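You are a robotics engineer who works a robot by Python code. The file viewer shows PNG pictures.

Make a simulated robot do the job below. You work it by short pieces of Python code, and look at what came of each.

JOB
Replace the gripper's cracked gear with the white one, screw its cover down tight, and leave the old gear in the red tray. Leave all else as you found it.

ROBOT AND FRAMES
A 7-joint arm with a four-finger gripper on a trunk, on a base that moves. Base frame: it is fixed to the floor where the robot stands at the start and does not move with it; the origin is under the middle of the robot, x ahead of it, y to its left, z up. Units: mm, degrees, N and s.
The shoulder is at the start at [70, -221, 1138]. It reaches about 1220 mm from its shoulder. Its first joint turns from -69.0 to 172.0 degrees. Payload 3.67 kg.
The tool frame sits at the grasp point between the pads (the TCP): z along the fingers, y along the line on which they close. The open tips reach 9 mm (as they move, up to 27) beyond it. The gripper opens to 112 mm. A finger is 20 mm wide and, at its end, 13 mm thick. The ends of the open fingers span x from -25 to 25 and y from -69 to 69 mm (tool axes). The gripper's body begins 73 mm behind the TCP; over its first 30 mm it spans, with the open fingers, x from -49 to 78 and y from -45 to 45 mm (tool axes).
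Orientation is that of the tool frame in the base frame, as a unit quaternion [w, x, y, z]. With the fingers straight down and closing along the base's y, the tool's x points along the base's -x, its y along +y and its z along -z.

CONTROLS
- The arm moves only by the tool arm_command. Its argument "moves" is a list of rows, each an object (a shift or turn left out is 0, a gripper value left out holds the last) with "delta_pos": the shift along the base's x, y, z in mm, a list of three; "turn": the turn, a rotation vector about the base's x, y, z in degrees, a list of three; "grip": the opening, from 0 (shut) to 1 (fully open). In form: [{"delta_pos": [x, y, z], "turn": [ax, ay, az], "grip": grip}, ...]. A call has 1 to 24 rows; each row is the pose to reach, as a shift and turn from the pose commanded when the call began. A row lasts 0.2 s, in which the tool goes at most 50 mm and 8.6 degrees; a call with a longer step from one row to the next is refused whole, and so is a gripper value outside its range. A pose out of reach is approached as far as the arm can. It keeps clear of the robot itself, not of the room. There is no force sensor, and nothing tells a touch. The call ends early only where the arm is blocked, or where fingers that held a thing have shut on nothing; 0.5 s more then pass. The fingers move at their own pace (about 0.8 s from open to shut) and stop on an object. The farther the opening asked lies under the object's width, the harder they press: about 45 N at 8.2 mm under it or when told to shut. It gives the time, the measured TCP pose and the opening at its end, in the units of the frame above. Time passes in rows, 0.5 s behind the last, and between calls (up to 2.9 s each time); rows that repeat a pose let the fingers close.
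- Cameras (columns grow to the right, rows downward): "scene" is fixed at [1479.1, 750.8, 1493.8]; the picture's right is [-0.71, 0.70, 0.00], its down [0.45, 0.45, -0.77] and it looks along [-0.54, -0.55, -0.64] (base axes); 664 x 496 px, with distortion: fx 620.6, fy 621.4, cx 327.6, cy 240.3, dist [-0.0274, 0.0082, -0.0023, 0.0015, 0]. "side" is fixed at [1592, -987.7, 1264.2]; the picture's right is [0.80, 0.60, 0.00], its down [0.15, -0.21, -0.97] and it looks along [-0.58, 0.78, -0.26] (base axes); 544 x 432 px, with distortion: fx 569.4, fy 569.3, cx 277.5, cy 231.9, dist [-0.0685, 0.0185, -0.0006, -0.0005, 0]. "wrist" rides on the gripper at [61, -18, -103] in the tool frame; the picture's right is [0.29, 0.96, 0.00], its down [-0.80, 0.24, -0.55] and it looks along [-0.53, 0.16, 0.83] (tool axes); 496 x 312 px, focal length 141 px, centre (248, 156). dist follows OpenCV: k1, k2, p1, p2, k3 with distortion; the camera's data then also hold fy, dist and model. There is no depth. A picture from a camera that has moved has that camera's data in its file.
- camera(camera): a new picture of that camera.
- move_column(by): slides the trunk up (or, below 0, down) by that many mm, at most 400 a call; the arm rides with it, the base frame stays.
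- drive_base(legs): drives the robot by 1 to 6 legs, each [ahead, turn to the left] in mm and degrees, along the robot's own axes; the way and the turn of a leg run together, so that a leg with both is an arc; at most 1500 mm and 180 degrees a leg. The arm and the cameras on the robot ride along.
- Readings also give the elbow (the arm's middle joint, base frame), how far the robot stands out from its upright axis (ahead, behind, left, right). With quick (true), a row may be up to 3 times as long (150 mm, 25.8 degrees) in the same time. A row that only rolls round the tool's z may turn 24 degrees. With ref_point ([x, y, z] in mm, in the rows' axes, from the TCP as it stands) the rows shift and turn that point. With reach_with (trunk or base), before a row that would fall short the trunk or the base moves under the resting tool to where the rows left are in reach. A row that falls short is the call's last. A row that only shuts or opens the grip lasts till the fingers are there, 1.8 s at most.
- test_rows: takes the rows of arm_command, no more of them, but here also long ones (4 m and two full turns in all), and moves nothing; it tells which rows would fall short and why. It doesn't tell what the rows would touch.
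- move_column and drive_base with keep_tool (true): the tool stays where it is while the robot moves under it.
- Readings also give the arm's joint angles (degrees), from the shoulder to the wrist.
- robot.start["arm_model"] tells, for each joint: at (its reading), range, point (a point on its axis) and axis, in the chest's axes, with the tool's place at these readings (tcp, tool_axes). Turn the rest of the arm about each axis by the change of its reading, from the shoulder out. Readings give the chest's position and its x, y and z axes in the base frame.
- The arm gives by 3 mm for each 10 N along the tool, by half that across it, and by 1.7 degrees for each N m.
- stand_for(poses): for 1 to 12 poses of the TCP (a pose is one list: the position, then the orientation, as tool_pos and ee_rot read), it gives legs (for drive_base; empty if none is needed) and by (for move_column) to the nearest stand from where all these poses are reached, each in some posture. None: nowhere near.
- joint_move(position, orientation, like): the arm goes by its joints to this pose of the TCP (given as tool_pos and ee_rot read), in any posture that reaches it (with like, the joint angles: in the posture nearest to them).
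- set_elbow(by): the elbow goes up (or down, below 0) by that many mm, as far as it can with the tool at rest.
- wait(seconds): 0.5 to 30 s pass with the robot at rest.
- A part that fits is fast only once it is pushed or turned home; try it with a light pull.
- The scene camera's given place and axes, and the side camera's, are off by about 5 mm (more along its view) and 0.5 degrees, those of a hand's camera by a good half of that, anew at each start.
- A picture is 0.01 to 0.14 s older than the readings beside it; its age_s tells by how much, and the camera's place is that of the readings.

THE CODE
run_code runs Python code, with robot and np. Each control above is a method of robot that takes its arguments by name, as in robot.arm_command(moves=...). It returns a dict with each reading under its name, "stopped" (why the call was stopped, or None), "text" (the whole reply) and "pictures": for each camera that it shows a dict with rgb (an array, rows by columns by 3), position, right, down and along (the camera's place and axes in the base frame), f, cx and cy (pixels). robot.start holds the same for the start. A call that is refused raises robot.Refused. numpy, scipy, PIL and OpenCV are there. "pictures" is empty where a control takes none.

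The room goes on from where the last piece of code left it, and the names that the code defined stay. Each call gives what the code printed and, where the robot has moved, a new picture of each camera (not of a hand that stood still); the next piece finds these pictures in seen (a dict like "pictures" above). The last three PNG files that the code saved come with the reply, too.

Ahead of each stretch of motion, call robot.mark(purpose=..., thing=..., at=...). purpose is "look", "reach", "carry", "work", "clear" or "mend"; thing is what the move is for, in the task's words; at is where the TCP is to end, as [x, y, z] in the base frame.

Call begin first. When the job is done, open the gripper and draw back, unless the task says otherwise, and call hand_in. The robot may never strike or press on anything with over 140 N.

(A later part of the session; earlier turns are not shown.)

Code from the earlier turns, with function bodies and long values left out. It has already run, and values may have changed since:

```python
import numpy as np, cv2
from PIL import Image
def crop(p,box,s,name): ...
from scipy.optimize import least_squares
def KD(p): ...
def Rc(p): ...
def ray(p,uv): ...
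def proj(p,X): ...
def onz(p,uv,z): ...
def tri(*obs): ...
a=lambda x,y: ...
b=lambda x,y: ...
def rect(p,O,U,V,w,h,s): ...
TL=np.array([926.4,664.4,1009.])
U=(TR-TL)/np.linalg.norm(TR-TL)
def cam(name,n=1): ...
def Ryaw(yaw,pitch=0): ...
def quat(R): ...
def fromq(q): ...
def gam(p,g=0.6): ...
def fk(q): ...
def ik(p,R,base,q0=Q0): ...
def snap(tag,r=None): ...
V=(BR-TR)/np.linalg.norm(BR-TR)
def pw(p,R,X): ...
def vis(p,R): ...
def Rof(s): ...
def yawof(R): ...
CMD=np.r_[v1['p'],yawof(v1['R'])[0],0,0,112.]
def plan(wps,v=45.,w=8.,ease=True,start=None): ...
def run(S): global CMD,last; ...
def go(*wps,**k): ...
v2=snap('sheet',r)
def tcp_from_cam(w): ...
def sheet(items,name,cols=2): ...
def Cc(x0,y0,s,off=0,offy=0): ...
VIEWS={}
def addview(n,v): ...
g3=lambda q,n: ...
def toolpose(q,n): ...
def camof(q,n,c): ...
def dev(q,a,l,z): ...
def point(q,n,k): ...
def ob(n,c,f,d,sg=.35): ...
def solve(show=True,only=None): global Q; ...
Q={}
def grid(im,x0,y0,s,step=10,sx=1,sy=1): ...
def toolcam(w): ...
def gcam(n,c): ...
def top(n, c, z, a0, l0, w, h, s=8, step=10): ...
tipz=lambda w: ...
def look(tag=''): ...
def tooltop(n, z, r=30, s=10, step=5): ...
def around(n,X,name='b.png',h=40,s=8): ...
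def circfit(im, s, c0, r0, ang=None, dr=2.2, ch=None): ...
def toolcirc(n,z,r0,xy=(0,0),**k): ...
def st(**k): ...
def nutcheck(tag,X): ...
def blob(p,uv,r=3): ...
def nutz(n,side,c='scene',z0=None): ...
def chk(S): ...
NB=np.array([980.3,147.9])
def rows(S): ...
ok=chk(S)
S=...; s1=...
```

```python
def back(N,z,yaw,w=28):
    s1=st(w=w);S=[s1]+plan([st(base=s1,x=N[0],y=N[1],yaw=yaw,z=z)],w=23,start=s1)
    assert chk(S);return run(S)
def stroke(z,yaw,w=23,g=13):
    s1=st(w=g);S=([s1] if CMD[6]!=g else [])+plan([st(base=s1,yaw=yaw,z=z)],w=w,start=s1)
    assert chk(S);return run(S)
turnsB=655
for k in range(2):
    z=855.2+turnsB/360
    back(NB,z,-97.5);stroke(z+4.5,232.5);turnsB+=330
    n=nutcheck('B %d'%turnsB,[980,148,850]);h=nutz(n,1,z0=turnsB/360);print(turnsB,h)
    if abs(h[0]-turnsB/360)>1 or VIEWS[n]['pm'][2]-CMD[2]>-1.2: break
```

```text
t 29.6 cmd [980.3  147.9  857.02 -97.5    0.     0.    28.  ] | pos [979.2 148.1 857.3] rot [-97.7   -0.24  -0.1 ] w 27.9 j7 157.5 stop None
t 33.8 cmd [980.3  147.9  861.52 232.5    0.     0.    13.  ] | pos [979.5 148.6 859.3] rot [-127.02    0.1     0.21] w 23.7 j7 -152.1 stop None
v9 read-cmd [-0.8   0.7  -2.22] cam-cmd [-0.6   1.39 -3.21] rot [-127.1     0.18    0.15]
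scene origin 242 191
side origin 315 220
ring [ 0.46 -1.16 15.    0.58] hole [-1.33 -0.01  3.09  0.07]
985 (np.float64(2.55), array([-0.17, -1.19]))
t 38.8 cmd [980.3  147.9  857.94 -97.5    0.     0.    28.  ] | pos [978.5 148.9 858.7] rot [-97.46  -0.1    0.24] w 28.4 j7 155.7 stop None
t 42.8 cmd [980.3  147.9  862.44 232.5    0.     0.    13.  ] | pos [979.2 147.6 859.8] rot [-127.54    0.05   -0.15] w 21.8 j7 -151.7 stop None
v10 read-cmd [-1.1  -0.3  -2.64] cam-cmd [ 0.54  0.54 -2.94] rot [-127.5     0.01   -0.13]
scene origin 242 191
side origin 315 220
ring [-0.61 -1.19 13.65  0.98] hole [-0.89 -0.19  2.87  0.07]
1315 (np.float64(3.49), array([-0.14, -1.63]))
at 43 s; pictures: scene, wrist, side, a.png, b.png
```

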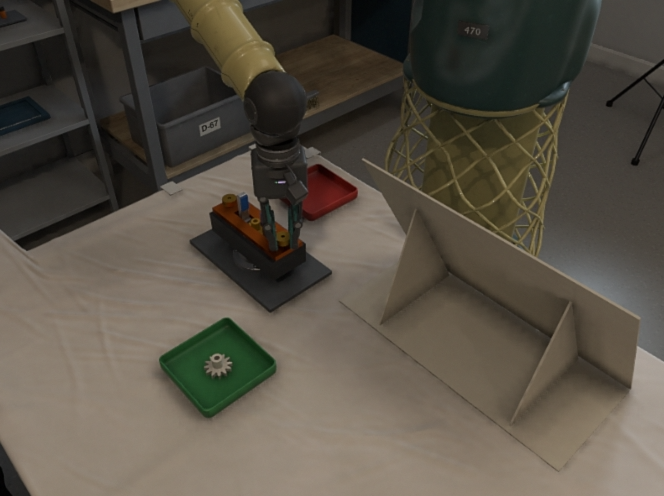

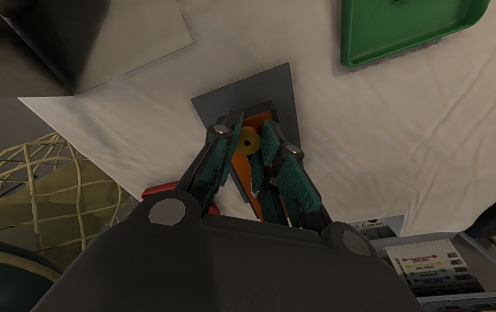

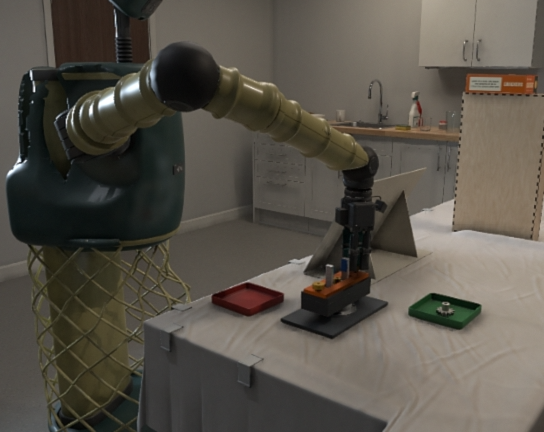

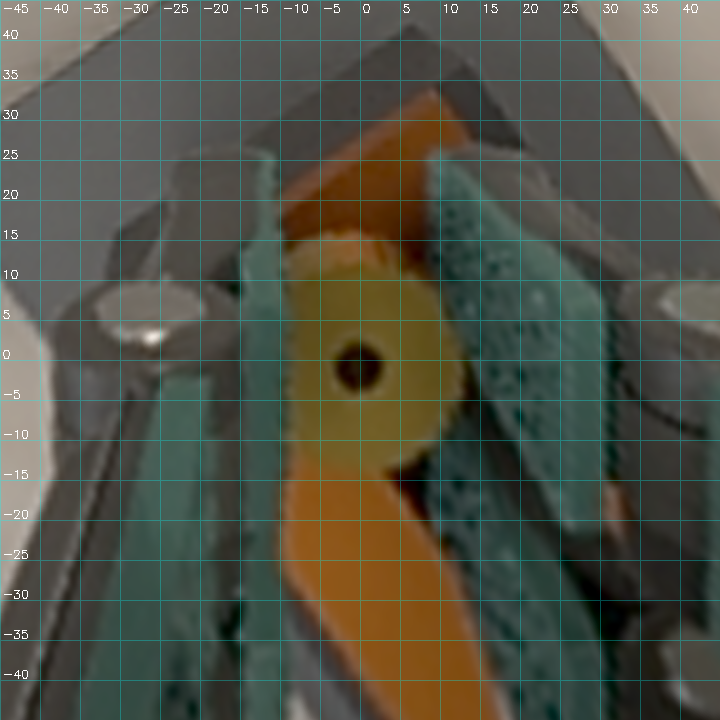

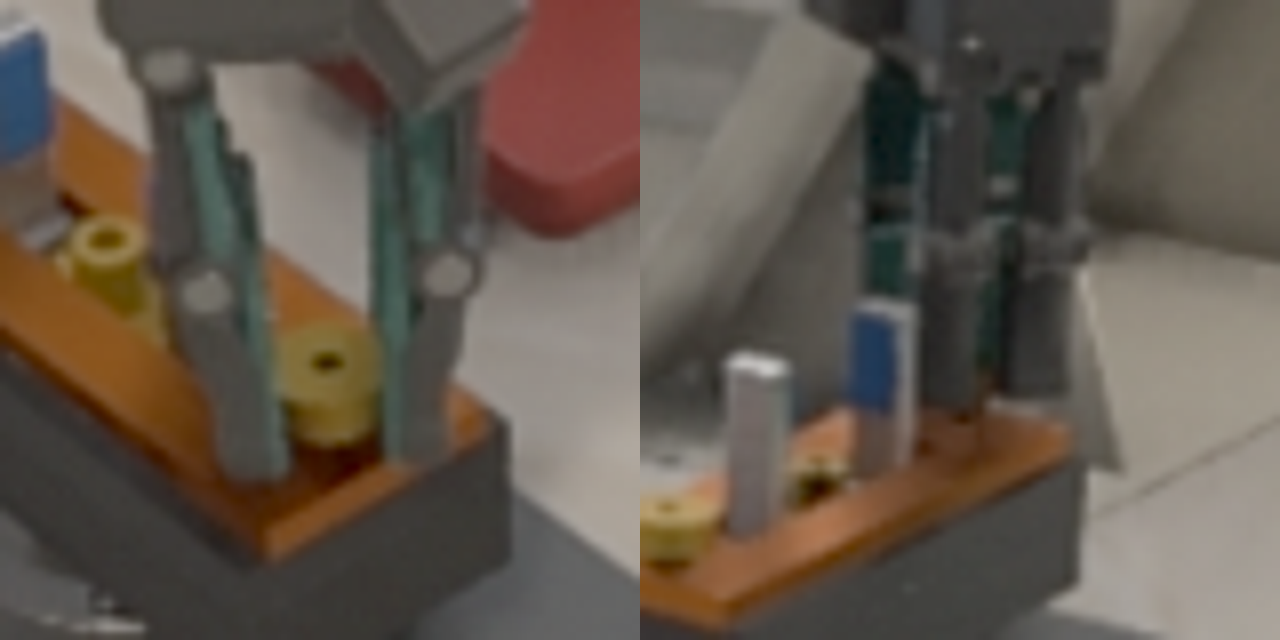

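```python
for k in range(4):
    z=854.3+turnsB/360
    back(NB,z,-97.5);stroke(z+4.5,232.5);turnsB+=330
    n=nutcheck('B %d'%turnsB,[980,148,850]);h=nutz(n,1,z0=turnsB/360);print(turnsB,h)
    if abs(h[0]-turnsB/360)>1 or VIEWS[n]['pm'][2]-CMD[2]>-1.2: break
```

```text
t 46.9 cmd [980.3  147.9  857.95 -97.5    0.     0.    28.  ] | pos [978.7 147.8 858.1] rot [-97.87   0.06   0.25] w 27.4 j7 156.1 stop None
t 51.1 cmd [980.3  147.9  862.45 232.5    0.     0.    13.  ] | pos [979.6 149.3 862.9] rot [-127.54    0.05   -0.15] w 22.1 j7 -151.7 stop None
v11 read-cmd [-0.7   1.4   0.45] cam-cmd [-1.18  1.23  0.05] rot [-127.55    0.1    -0.15]
scene origin 242 191
side origin 315 220
ring [ 0.73 -0.47 14.99  0.5 ] hole [-1.41 -0.1   3.    0.08]
1645 (np.float64(7.85), array([-0.  , -3.69]))
at 51 s; pictures: scene, wrist, side, a.png, b.png
```

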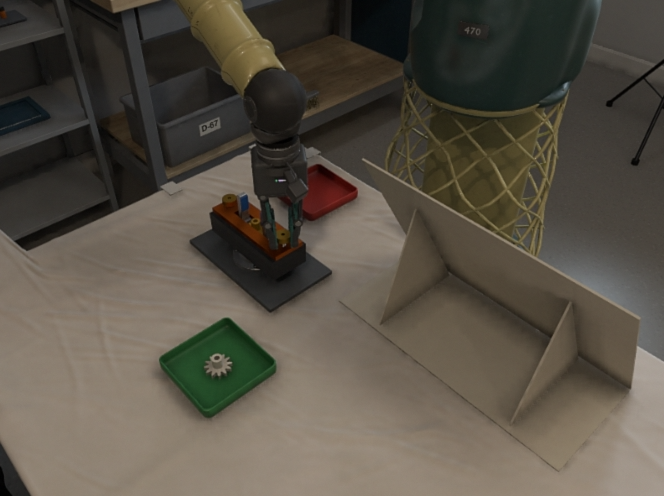

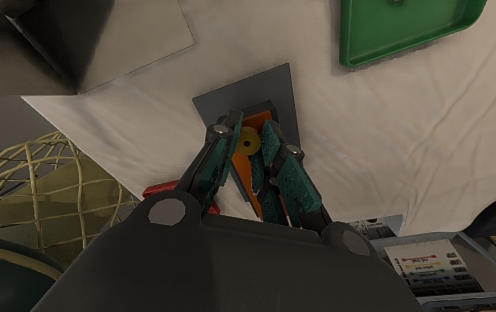

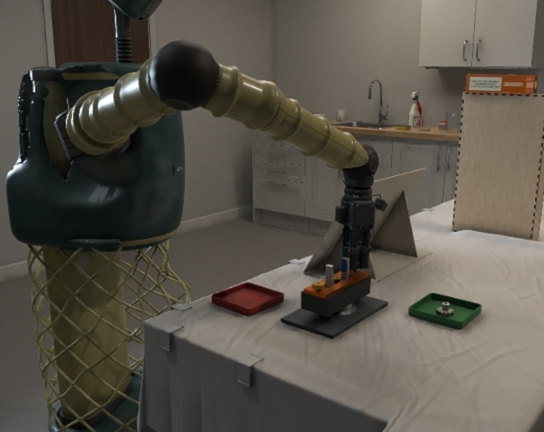

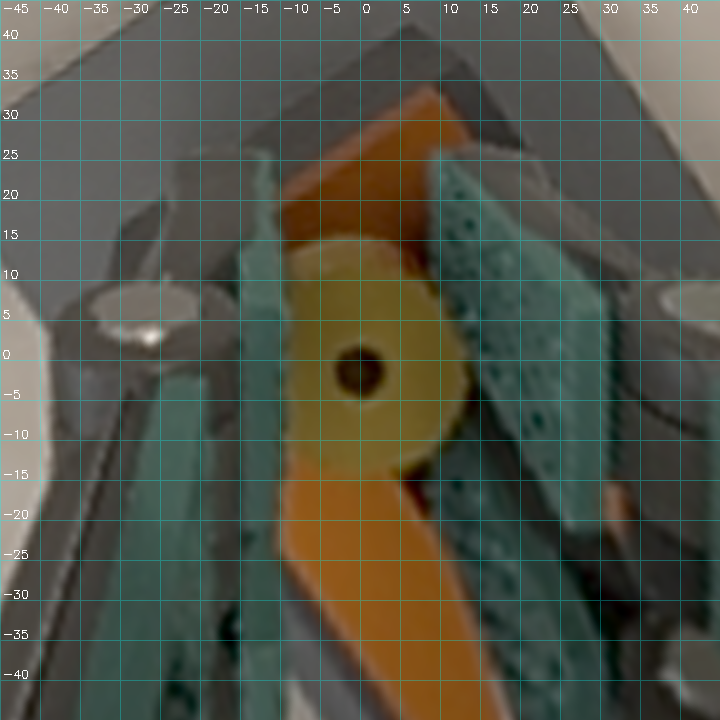

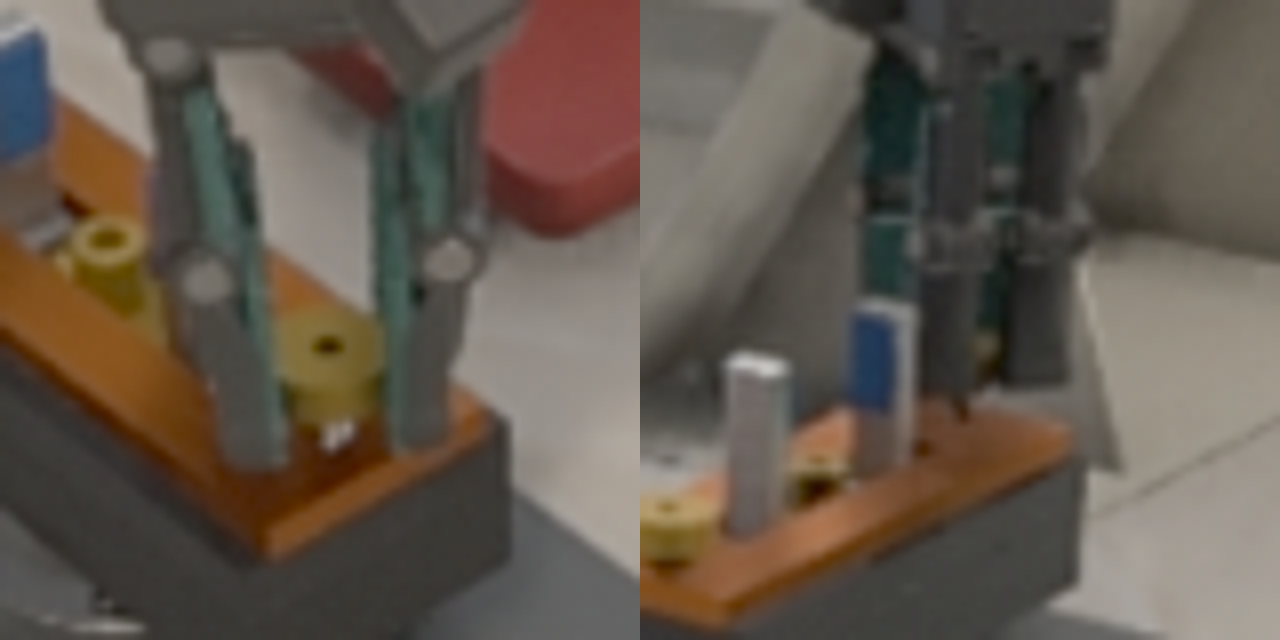

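```python
SC,DC=camof(Q,'v0','scene'),camof(Q,'v0','side')
print('board foot corner',tri((SC,(339.5,301)),(camof(Q,'v5','wrist'),(318,109))))
print('plate bottom',tri((SC,Cc(180,170,6)(60,438)),(DC,Cc(270,240,8)(500,790))),tri((SC,Cc(180,170,6)(541,857)),(DC,Cc(270,240,8)(944,517))))
PB=np.array([1112,92.])
S=plan([st(z=876)],v=9)
S+=plan([st(x=983,y=147.5,z=900,yaw=228),st(x=1060,y=115,z=892,yaw=160),st(x=PB[0]-2,y=PB[1]+1,z=820,yaw=95),st(x=PB[0],y=PB[1],z=783,yaw=70)],v=35,w=14,start=S[-1])
S+=plan([st(base=S[-1],z=776.5)],v=5,start=S[-1])
print(len(S));assert chk(S)
robot.mark(purpose="carry",thing="left thumb nut of the cover",at=[1112,92,777])
run(S);n=nutcheck('B parked',[*PB,765])
```

```text
board foot corner (array([949. , 249.9, 739.9]), [0.5, 0.5])
plate bottom (array([1040.4,  -49.4,  742.9]), [0.2, 0.2]) (array([1050.8,  188.8,  743. ]), [0.1, 0.1])
20
Traceback (most recent call last):
  File "code25", line 11, in <module>
    run(S);n=nutcheck('B parked',[*PB,765])
    ~~~^^^
  File "code8", line 22, in run
    part=S[i:i+24];last=r=robot.arm_command(moves=rows(part));CMD=part[-1].copy()
                          ~~~~~~~~~~~~~~~~~^^^^^^^^^^^^^^^^^^
Refused: row 5 steps farther than a row can; nothing moved
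at 51 s; pictures: scene, wrist, side
```

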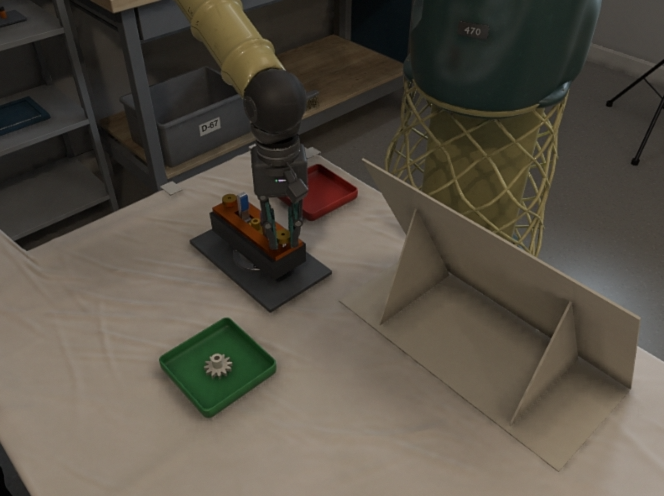

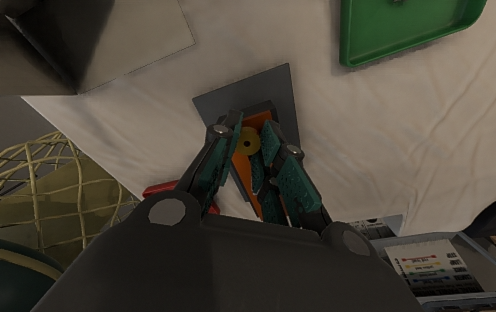

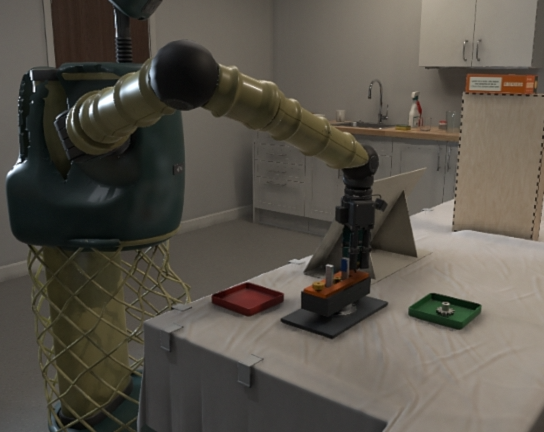

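```python
S=[st(z=868),st(z=878)]
S+=plan([st(x=984,y=147,z=900,yaw=218),st(x=1060,y=115,z=892,yaw=165),st(x=PB[0]-2,y=PB[1]+1,z=820,yaw=112),st(x=PB[0],y=PB[1],z=782,yaw=87.5)],v=30,w=8.3,start=S[-1])
S+=[st(base=S[-1],z=778.5),st(base=S[-1],z=775.5)]
print(len(S));assert chk(S)
run(S);n=nutcheck('B parked',[*PB,765])
```

```text
23
t 56.1 cmd [1112.    92.   775.5   87.5    0.     0.    13. ] | pos [1112.8   92.8  776. ] rot [87.57 -0.    0.16] w 22.1 j7 -26.5 stop None
v12 read-cmd [0.8 0.8 0.5] cam-cmd [-0.29  0.78  0.36] rot [87.59  0.01  0.1 ]
scene origin 162 252
side origin 354 275
ring [ 2.07 -1.05 13.56  0.94] hole [-1.39  0.06  3.15  0.1 ]
at 56 s; pictures: scene, wrist, side, a.png, b.png
```

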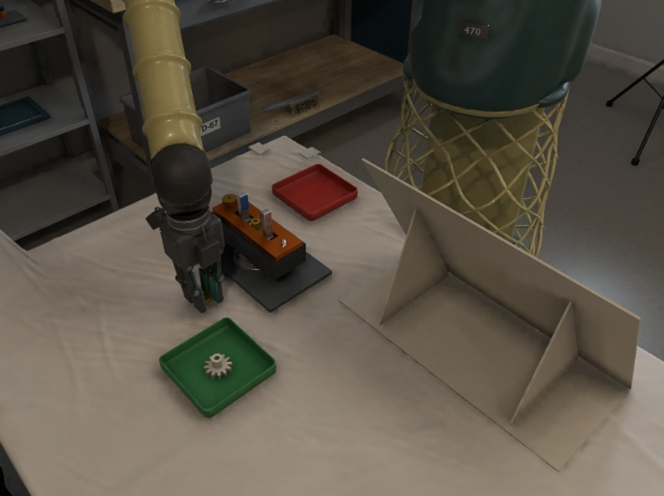

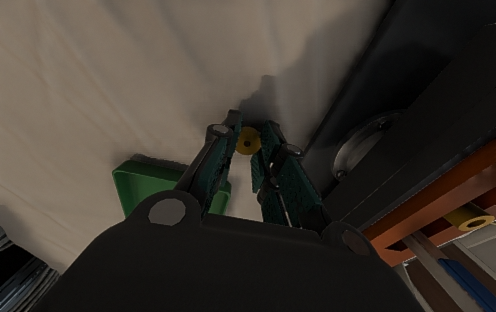

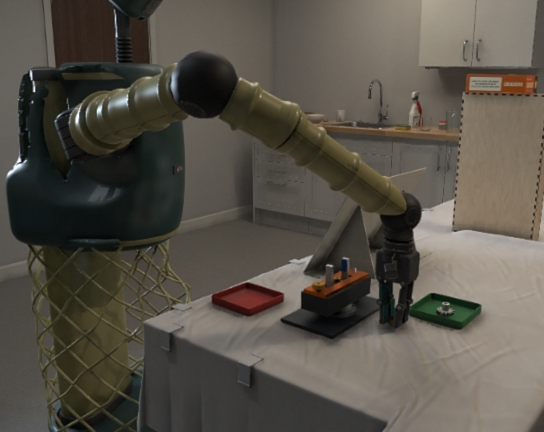

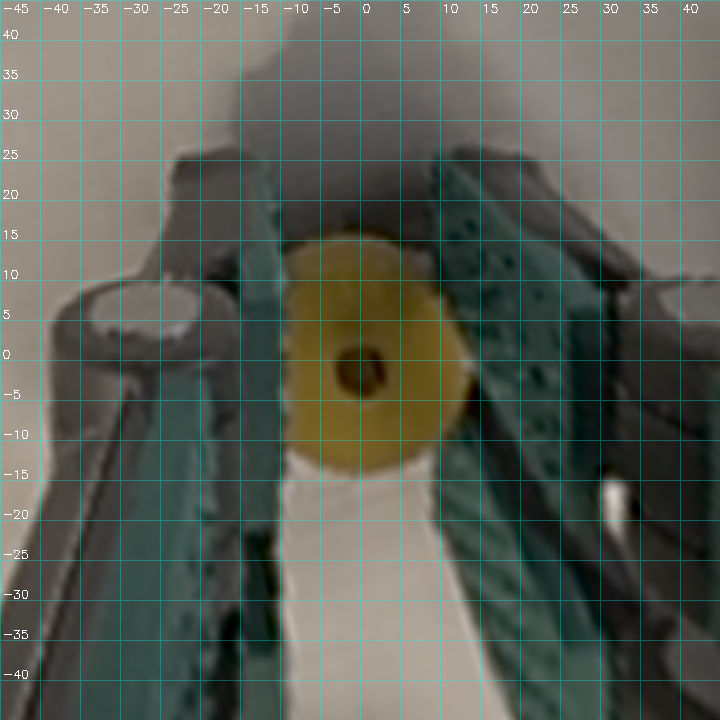

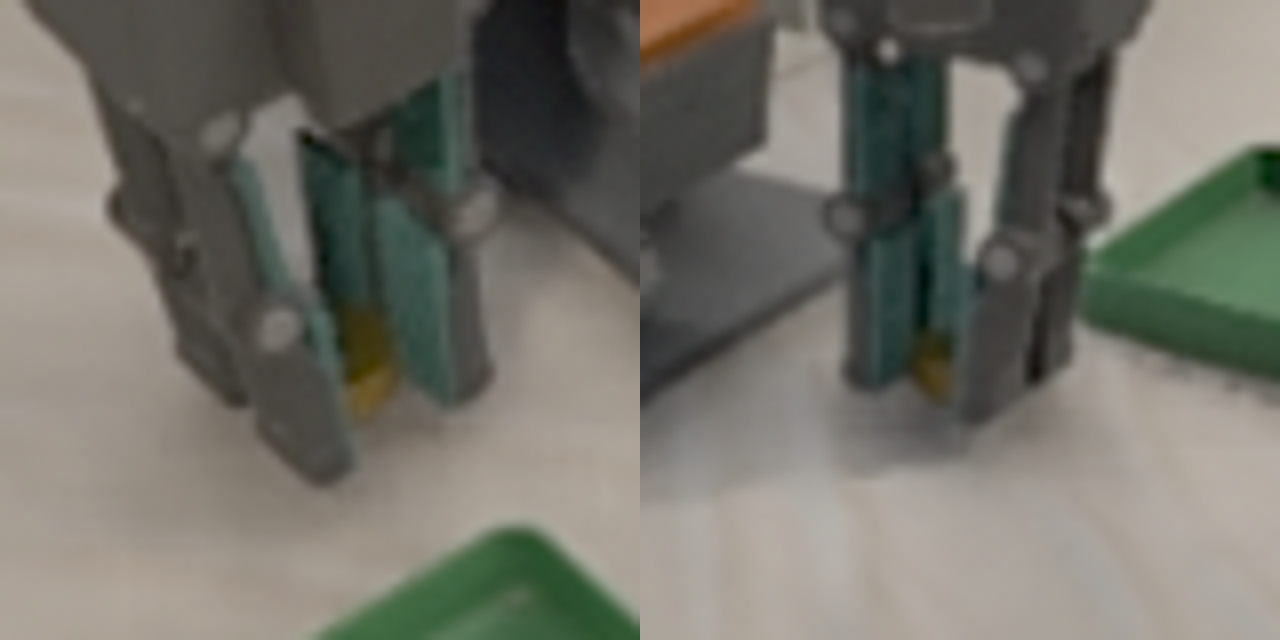

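```python
run([st(z=772.5)]);n=nutcheck('B parked2',[*PB,765])
```

```text
t 56.6 cmd [1112.    92.   772.5   87.5    0.     0.    13. ] | pos [1111.9   93.9  773.4] rot [87.65 -0.    0.16] w 22.1 j7 -26.6 stop None
v13 read-cmd [-0.1  1.9  0.9] cam-cmd [ 0.22  0.65 -0.58] rot [87.6  -0.06  0.15]
scene origin 162 252
side origin 354 275
ring [ 2.17 -1.31 13.48  0.83] hole [-1.41  0.07  3.17  0.09]
at 57 s; pictures: scene, wrist, side, a.png, b.png
```

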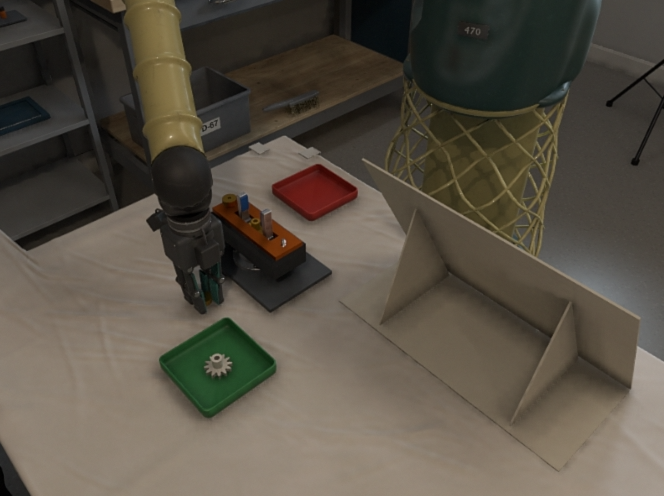

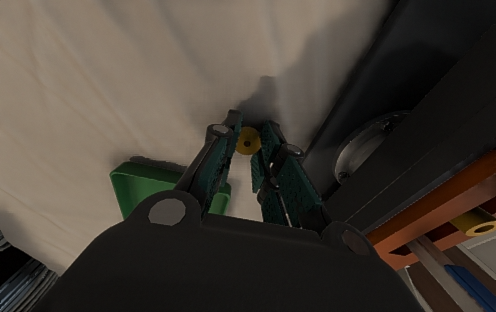

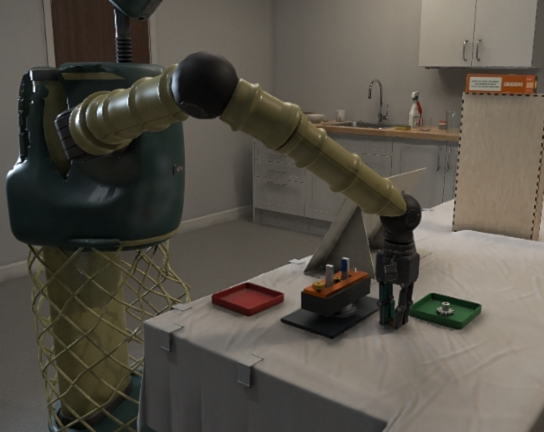

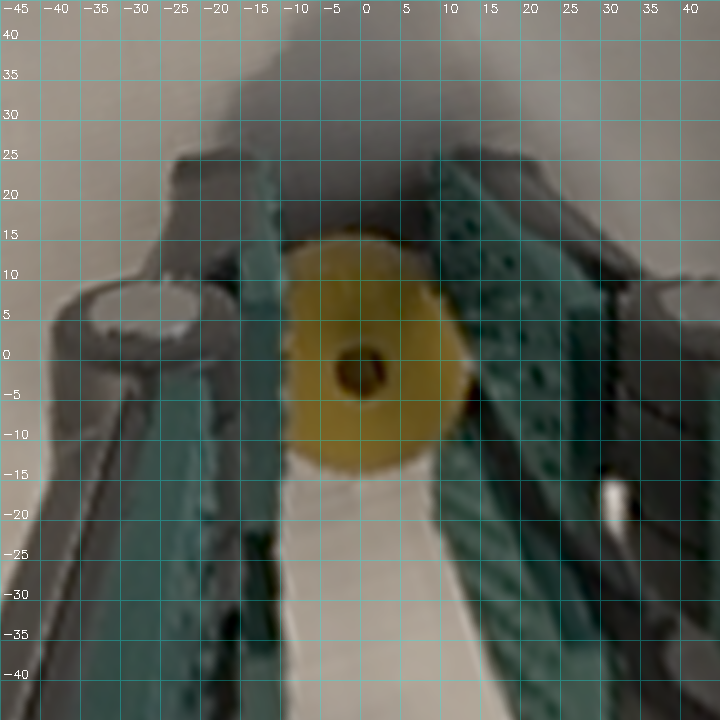

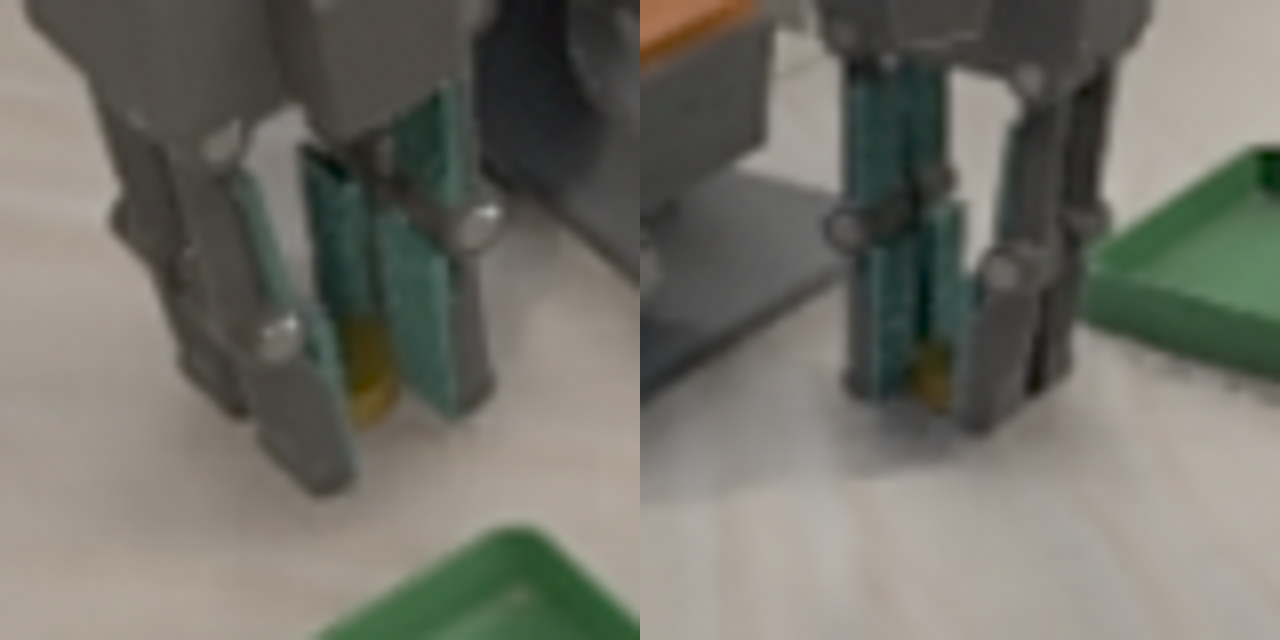

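```python
def vert(n,c,X,r=35,z0=730,z1=790,s=10,g=.5):
    cm=camof(Q,n,c);cm['rgb']=gam(cm,g);d=np.array(X[:2])-cm['position'][:2];d/=np.linalg.norm(d);u=np.array([d[1],-d[0],0])
    return grid(rect(cm,np.array([X[0],X[1],z1])-r*u,u,[0,0,-1],2*r,z1-z0,s),-r,z1,s,10,1,-1)
XB=point(Q,'v0',('nut',1));XA=point(Q,'v0',('nut',-1));print(XA,XB)
Image.fromarray(np.vstack([np.hstack([vert('v13','side',[1112.2,93]),vert('v13','scene',[1112.2,93])]),np.hstack([vert('v13','side',XA,z0=800,z1=860),vert('v13','side',XB,z0=800,z1=860)])])).save('a.png')
def shift(n1,n2,c,box):
    A=[cv2.cvtColor(VIEWS[n][c]['rgb'],cv2.COLOR_RGB2GRAY).astype(np.float32) for n in(n1,n2)]
    M=np.array([[1,0,box[0]],[0,1,box[1]]],np.float32);_,M=cv2.findTransformECC(A[0][box[1]:box[3],box[0]:box[2]],A[1],M,cv2.MOTION_TRANSLATION,(3,100,1e-6),None,1);return M[:,2]-box[:2]
print(shift('v12','v13','side',(383,245,415,285)),proj(DC,[1112,92,869])-proj(DC,[1112,92,872]))
# plane sweep on the cloth texture
for z in range(730,750,2):
    ims=[cv2.cvtColor(rect(camof(Q,n,c),[1150,-40,z],[1,0,0],[0,1,0],130,150,1),cv2.COLOR_RGB2GRAY).astype(np.float32) for n,c in(('v3','scene'),('v3','side'))]
    ims=[cv2.GaussianBlur(i,(0,0),2)-cv2.GaussianBlur(i,(0,0),8) for i in ims];print(z,np.corrcoef(ims[0].ravel(),ims[1].ravel())[0,1].round(3),end='; ')
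```

```text
[973.47  -1.85 836.38] [979.92 148.14 836.38]
[-0.04  1.41] [-0.08  1.33]
730 -0.077; 732 -0.317; 734 -0.463; 736 -0.297; 738 0.213; 740 0.7; 742 0.721; 744 0.275; 746 -0.212; 748 -0.429;
at 57 s; pictures: a.png
```

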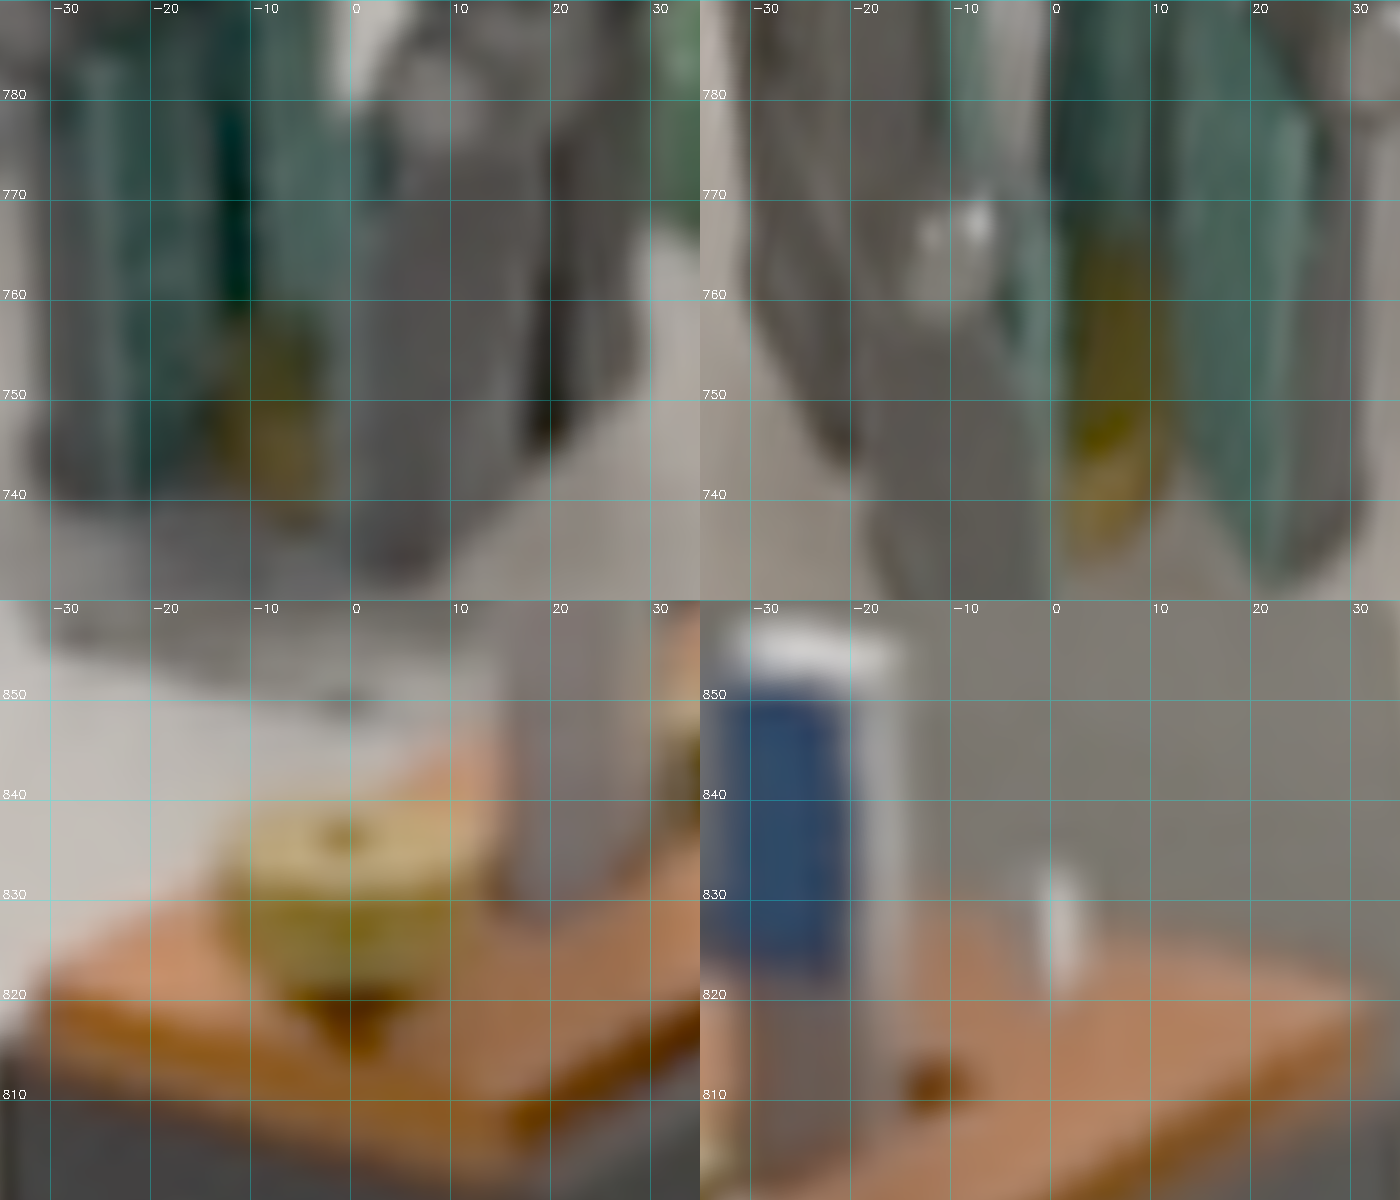

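```python
sheet([(VIEWS['v5']['wrist'],(35,60,105,125),10),(VIEWS['v13']['scene'],(212,185,247,218),20)],'a.png')
Image.fromarray(np.hstack([vert(n,'scene',XB,r=20,z0=795,z1=865) for n in('v0','v10','v11','v13')])).save('b.png')
sheet([(v2['wrist'],(415,85,450,118),16),(v2['wrist'],(105,95,140,128),16)],'c.png')
w=v2['wrist'];im=rect(w,TL-15*V-10*U,U,V,445,330,6);sheet([(im[1060:1240,490:690],(0,0,200,180),3),(im[1300:1480,1230:1430],(0,0,200,180),3),(np.ascontiguousarray(gam(w,.5)[::-1,::-1]),(280,162,320,198),15)],'c.png',3)
```

```text
at 57 s; pictures: a.png, b.png, c.png
```

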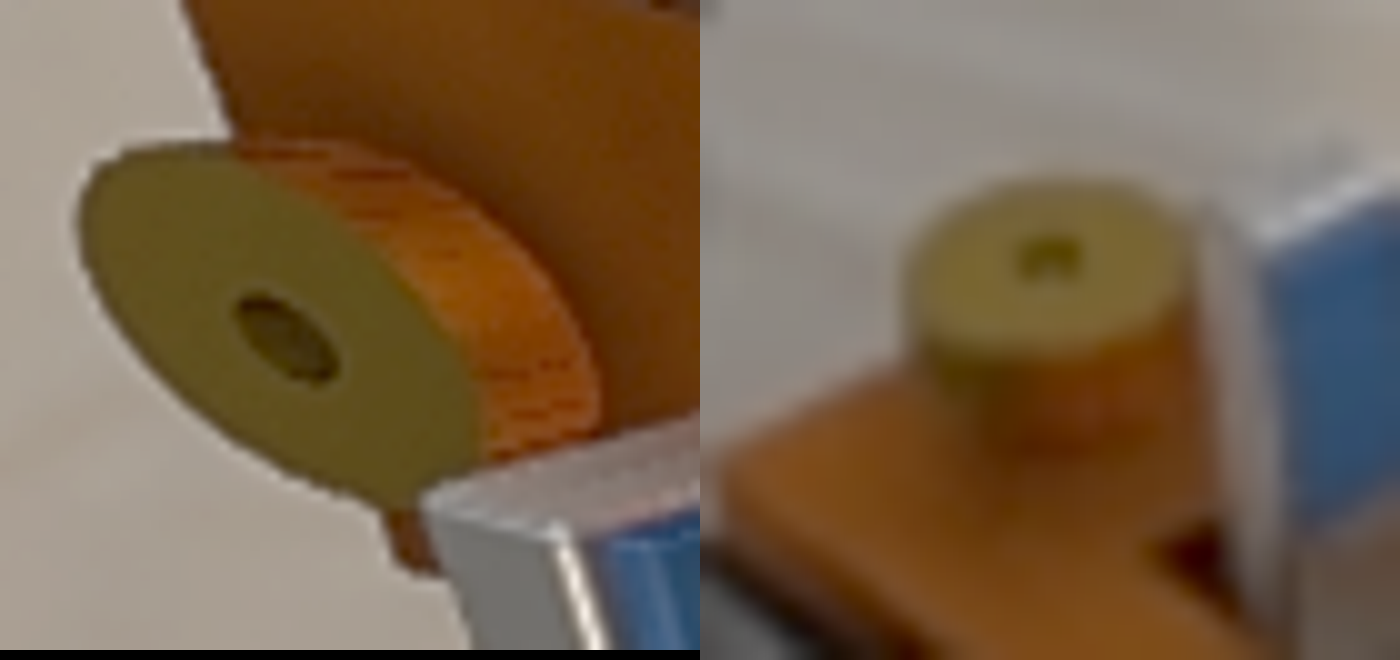

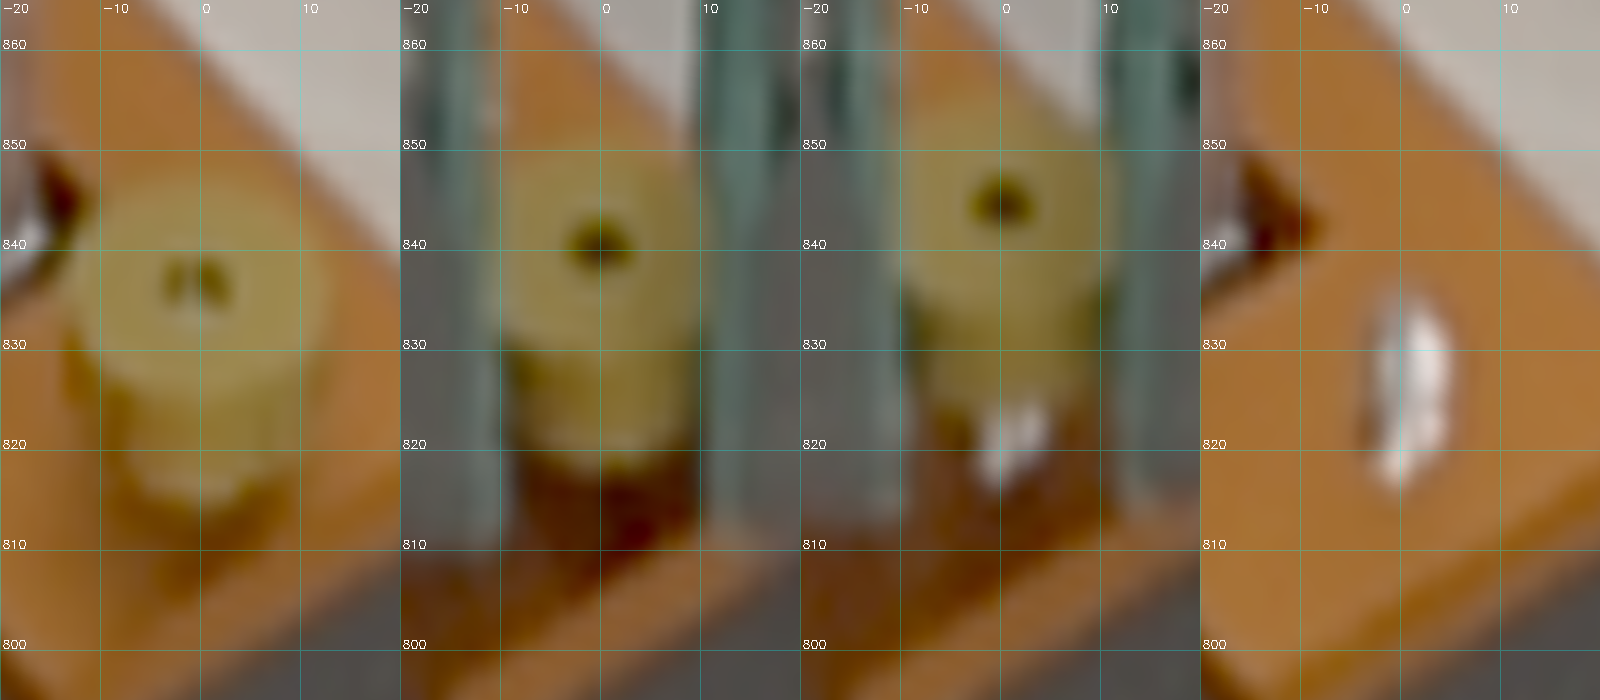

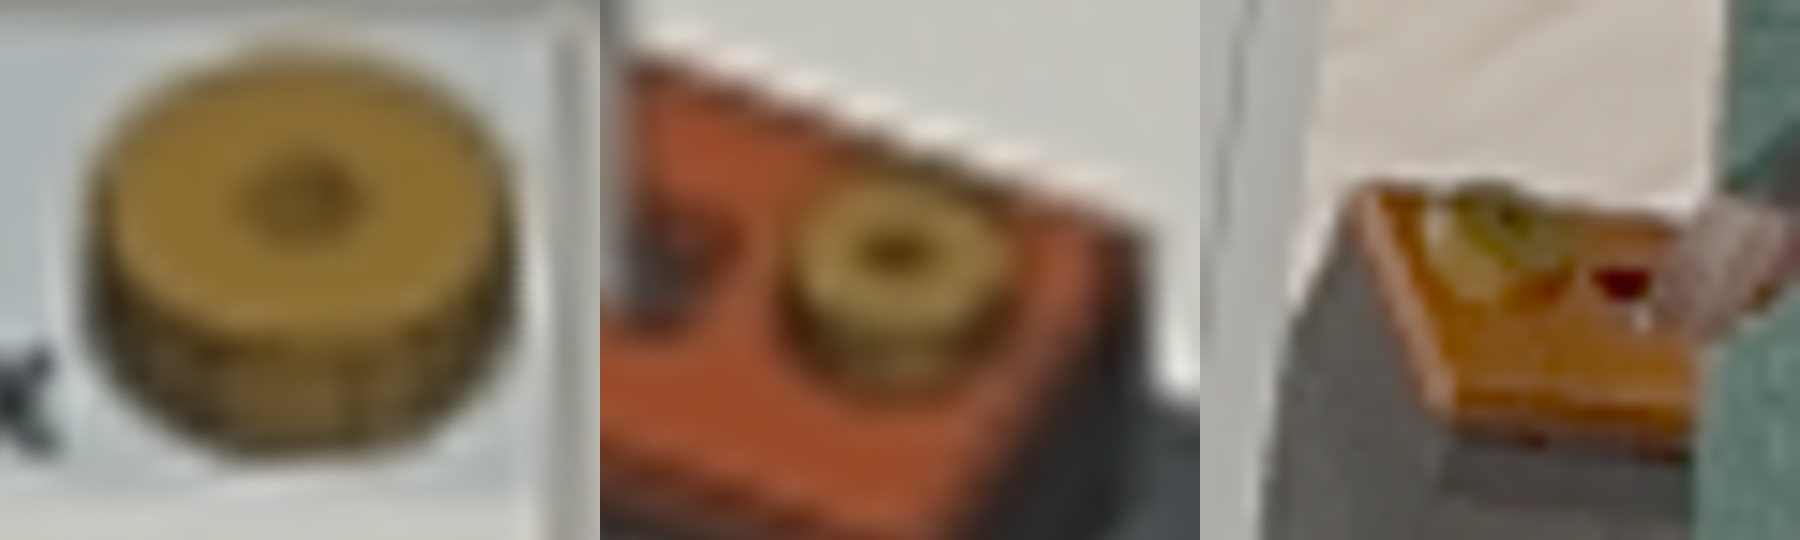

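```python
run([st(z=768.5)]);n=nutcheck('B parked3',[*PB,765])
print(shift('v13',n,'side',(383,245,415,285))/1.33*3)
Image.fromarray(np.hstack([vert(n,'side',[1112.2,93]),vert(n,'scene',[1112.2,93])])).save('b.png')
```

```text
t 57.1 cmd [1112.    92.   768.5   87.5    0.     0.    13. ] | pos [1111.7   94.1  772.9] rot [87.65 -0.08  0.08] w 22.1 j7 -26.6 stop None
v14 read-cmd [-0.3  2.1  4.4] cam-cmd [-0.02  0.96  2.99] rot [87.6  -0.14  0.11]
scene origin 162 252
side origin 354 275
ring [ 2.77 -1.69 12.9   0.68] hole [-1.41  0.08  3.16  0.1 ]
[-0.1   0.46]
at 57 s; pictures: scene, wrist, side, a.png, b.png
```

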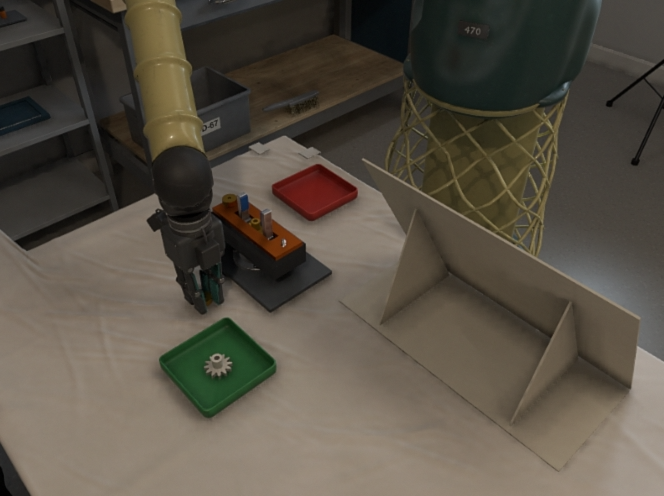

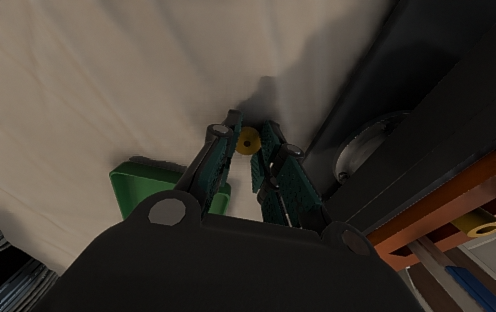

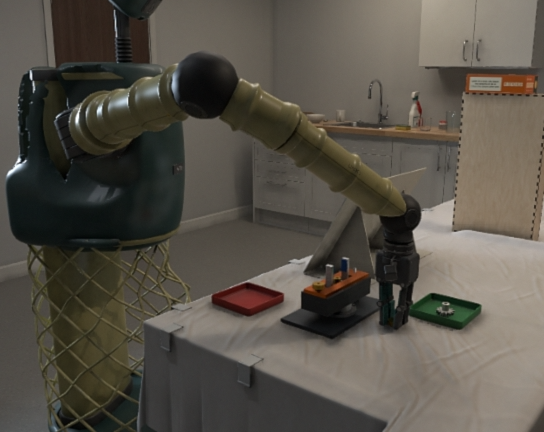

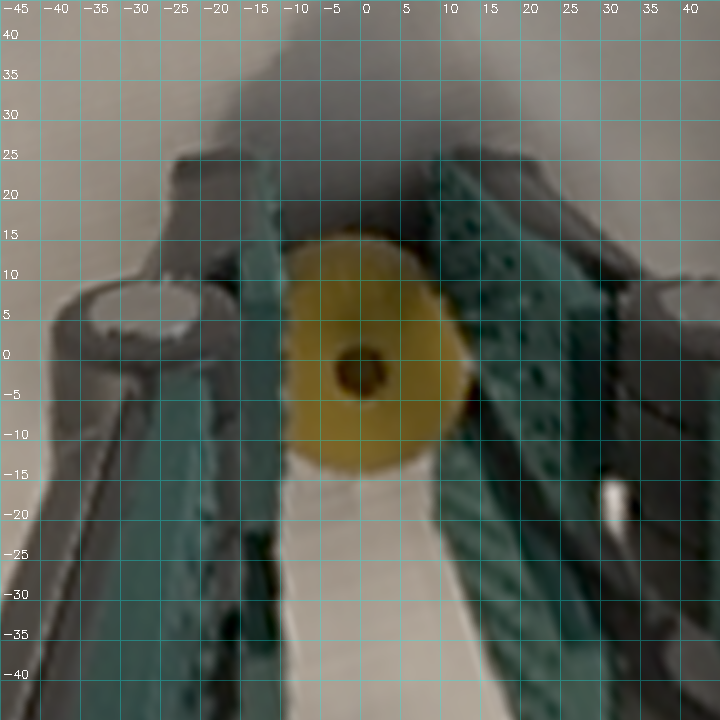

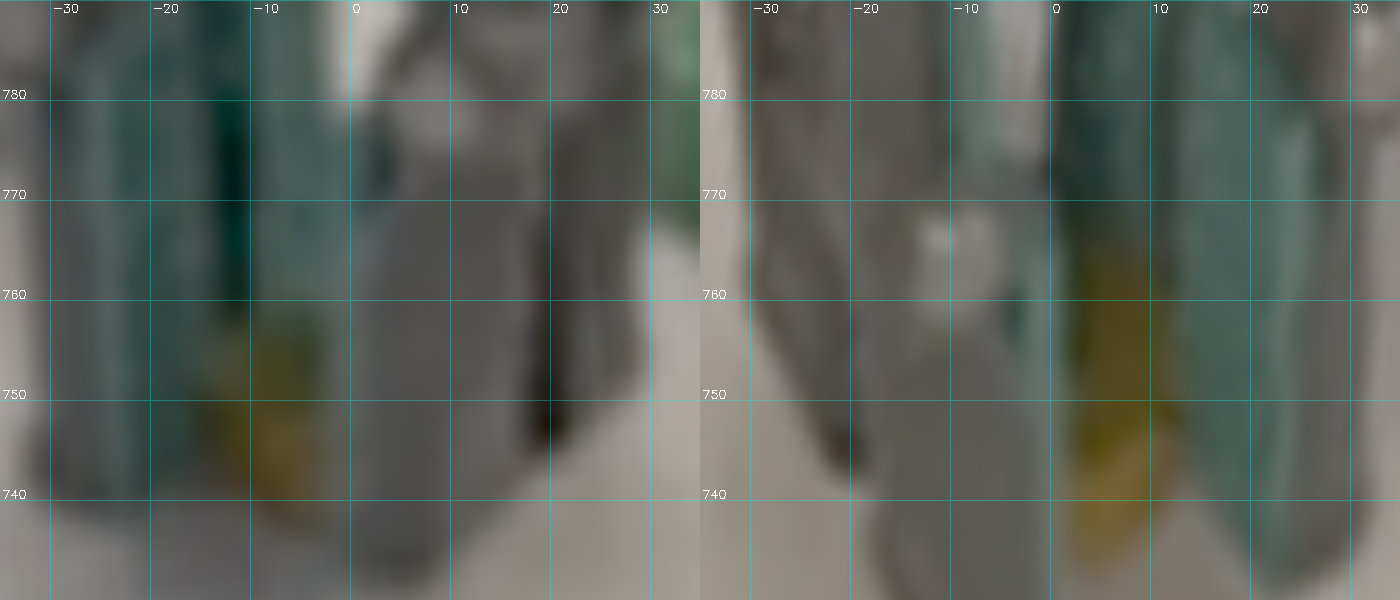

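```python
robot.mark(purpose="clear",thing="left thumb nut of the cover",at=[1112,92,800])
s0=st(z=771.3);s1=st(base=s0,w=38)
run([s0,s1,st(base=s1,z=785),st(base=s1,z=806,yaw=80)])
n=look('left B');nPB=n
NA=np.array([974,-2.3])
S=plan([st(x=1095,y=70,z=885,yaw=30),st(x=1010,y=5,z=915,yaw=-50),st(x=NA[0],y=NA[1],z=897,yaw=-100)],v=35,w=8.5,ease=False)
S+=[st(base=S[-1],z=875,yaw=-107.5),st(base=S[-1],z=857)]
print(len(S));assert chk(S)
robot.mark(purpose="reach",thing="right thumb nut of the cover",at=[974,-2,855])
run(S);n=nutcheck('at A',[*NA,850])
print('ring',toolcirc(n,VIEWS[n]['pm'][2]-Q['zn'],13.3,ch=(-1,1.2,0)),'hole',toolcirc(n,857.3-Q['zn'],3.1,dr=1.5,ch=(-1,-1,0)))
Image.fromarray(np.hstack([vert(n,'side',[1112.2,93],z0=720,z1=780),vert(n,'scene',[1112.2,93],z0=720,z1=780)])).save('c.png')
```

```text
t 58.6 cmd [1112.   92.  806.   80.    0.    0.   38.] | pos [1111.2   92.3  808. ] rot [79.86 -0.18  0.15] w 37.9 j7 -19.1 stop None
v15 read-cmd [-0.8  0.3  2. ] cam-cmd [0.14 1.76 0.15] rot [79.88 -0.18  0.2 ]
24
t 63.7 cmd [ 974.    -2.3  857.  -100.     0.     0.    38. ] | pos [973.7  -0.1 858.2] rot [-100.07   -0.01    0.16] w 37.9 j7 145.1 stop None
v16 read-cmd [-0.3  2.2  1.2] cam-cmd [-0.59  1.74  2.26] rot [-100.11    0.01    0.1 ]
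scene origin 188 151
side origin 278 237
ring [-1.22 -1.22 13.48  0.35] hole [-0.09 -1.49  3.06  0.1 ]
ring [ 0.18 -0.88 12.29  0.39] hole [-0.56 -1.35  3.08  0.08]
at 64 s; pictures: scene, wrist, side, a.png, b.png, c.png
```

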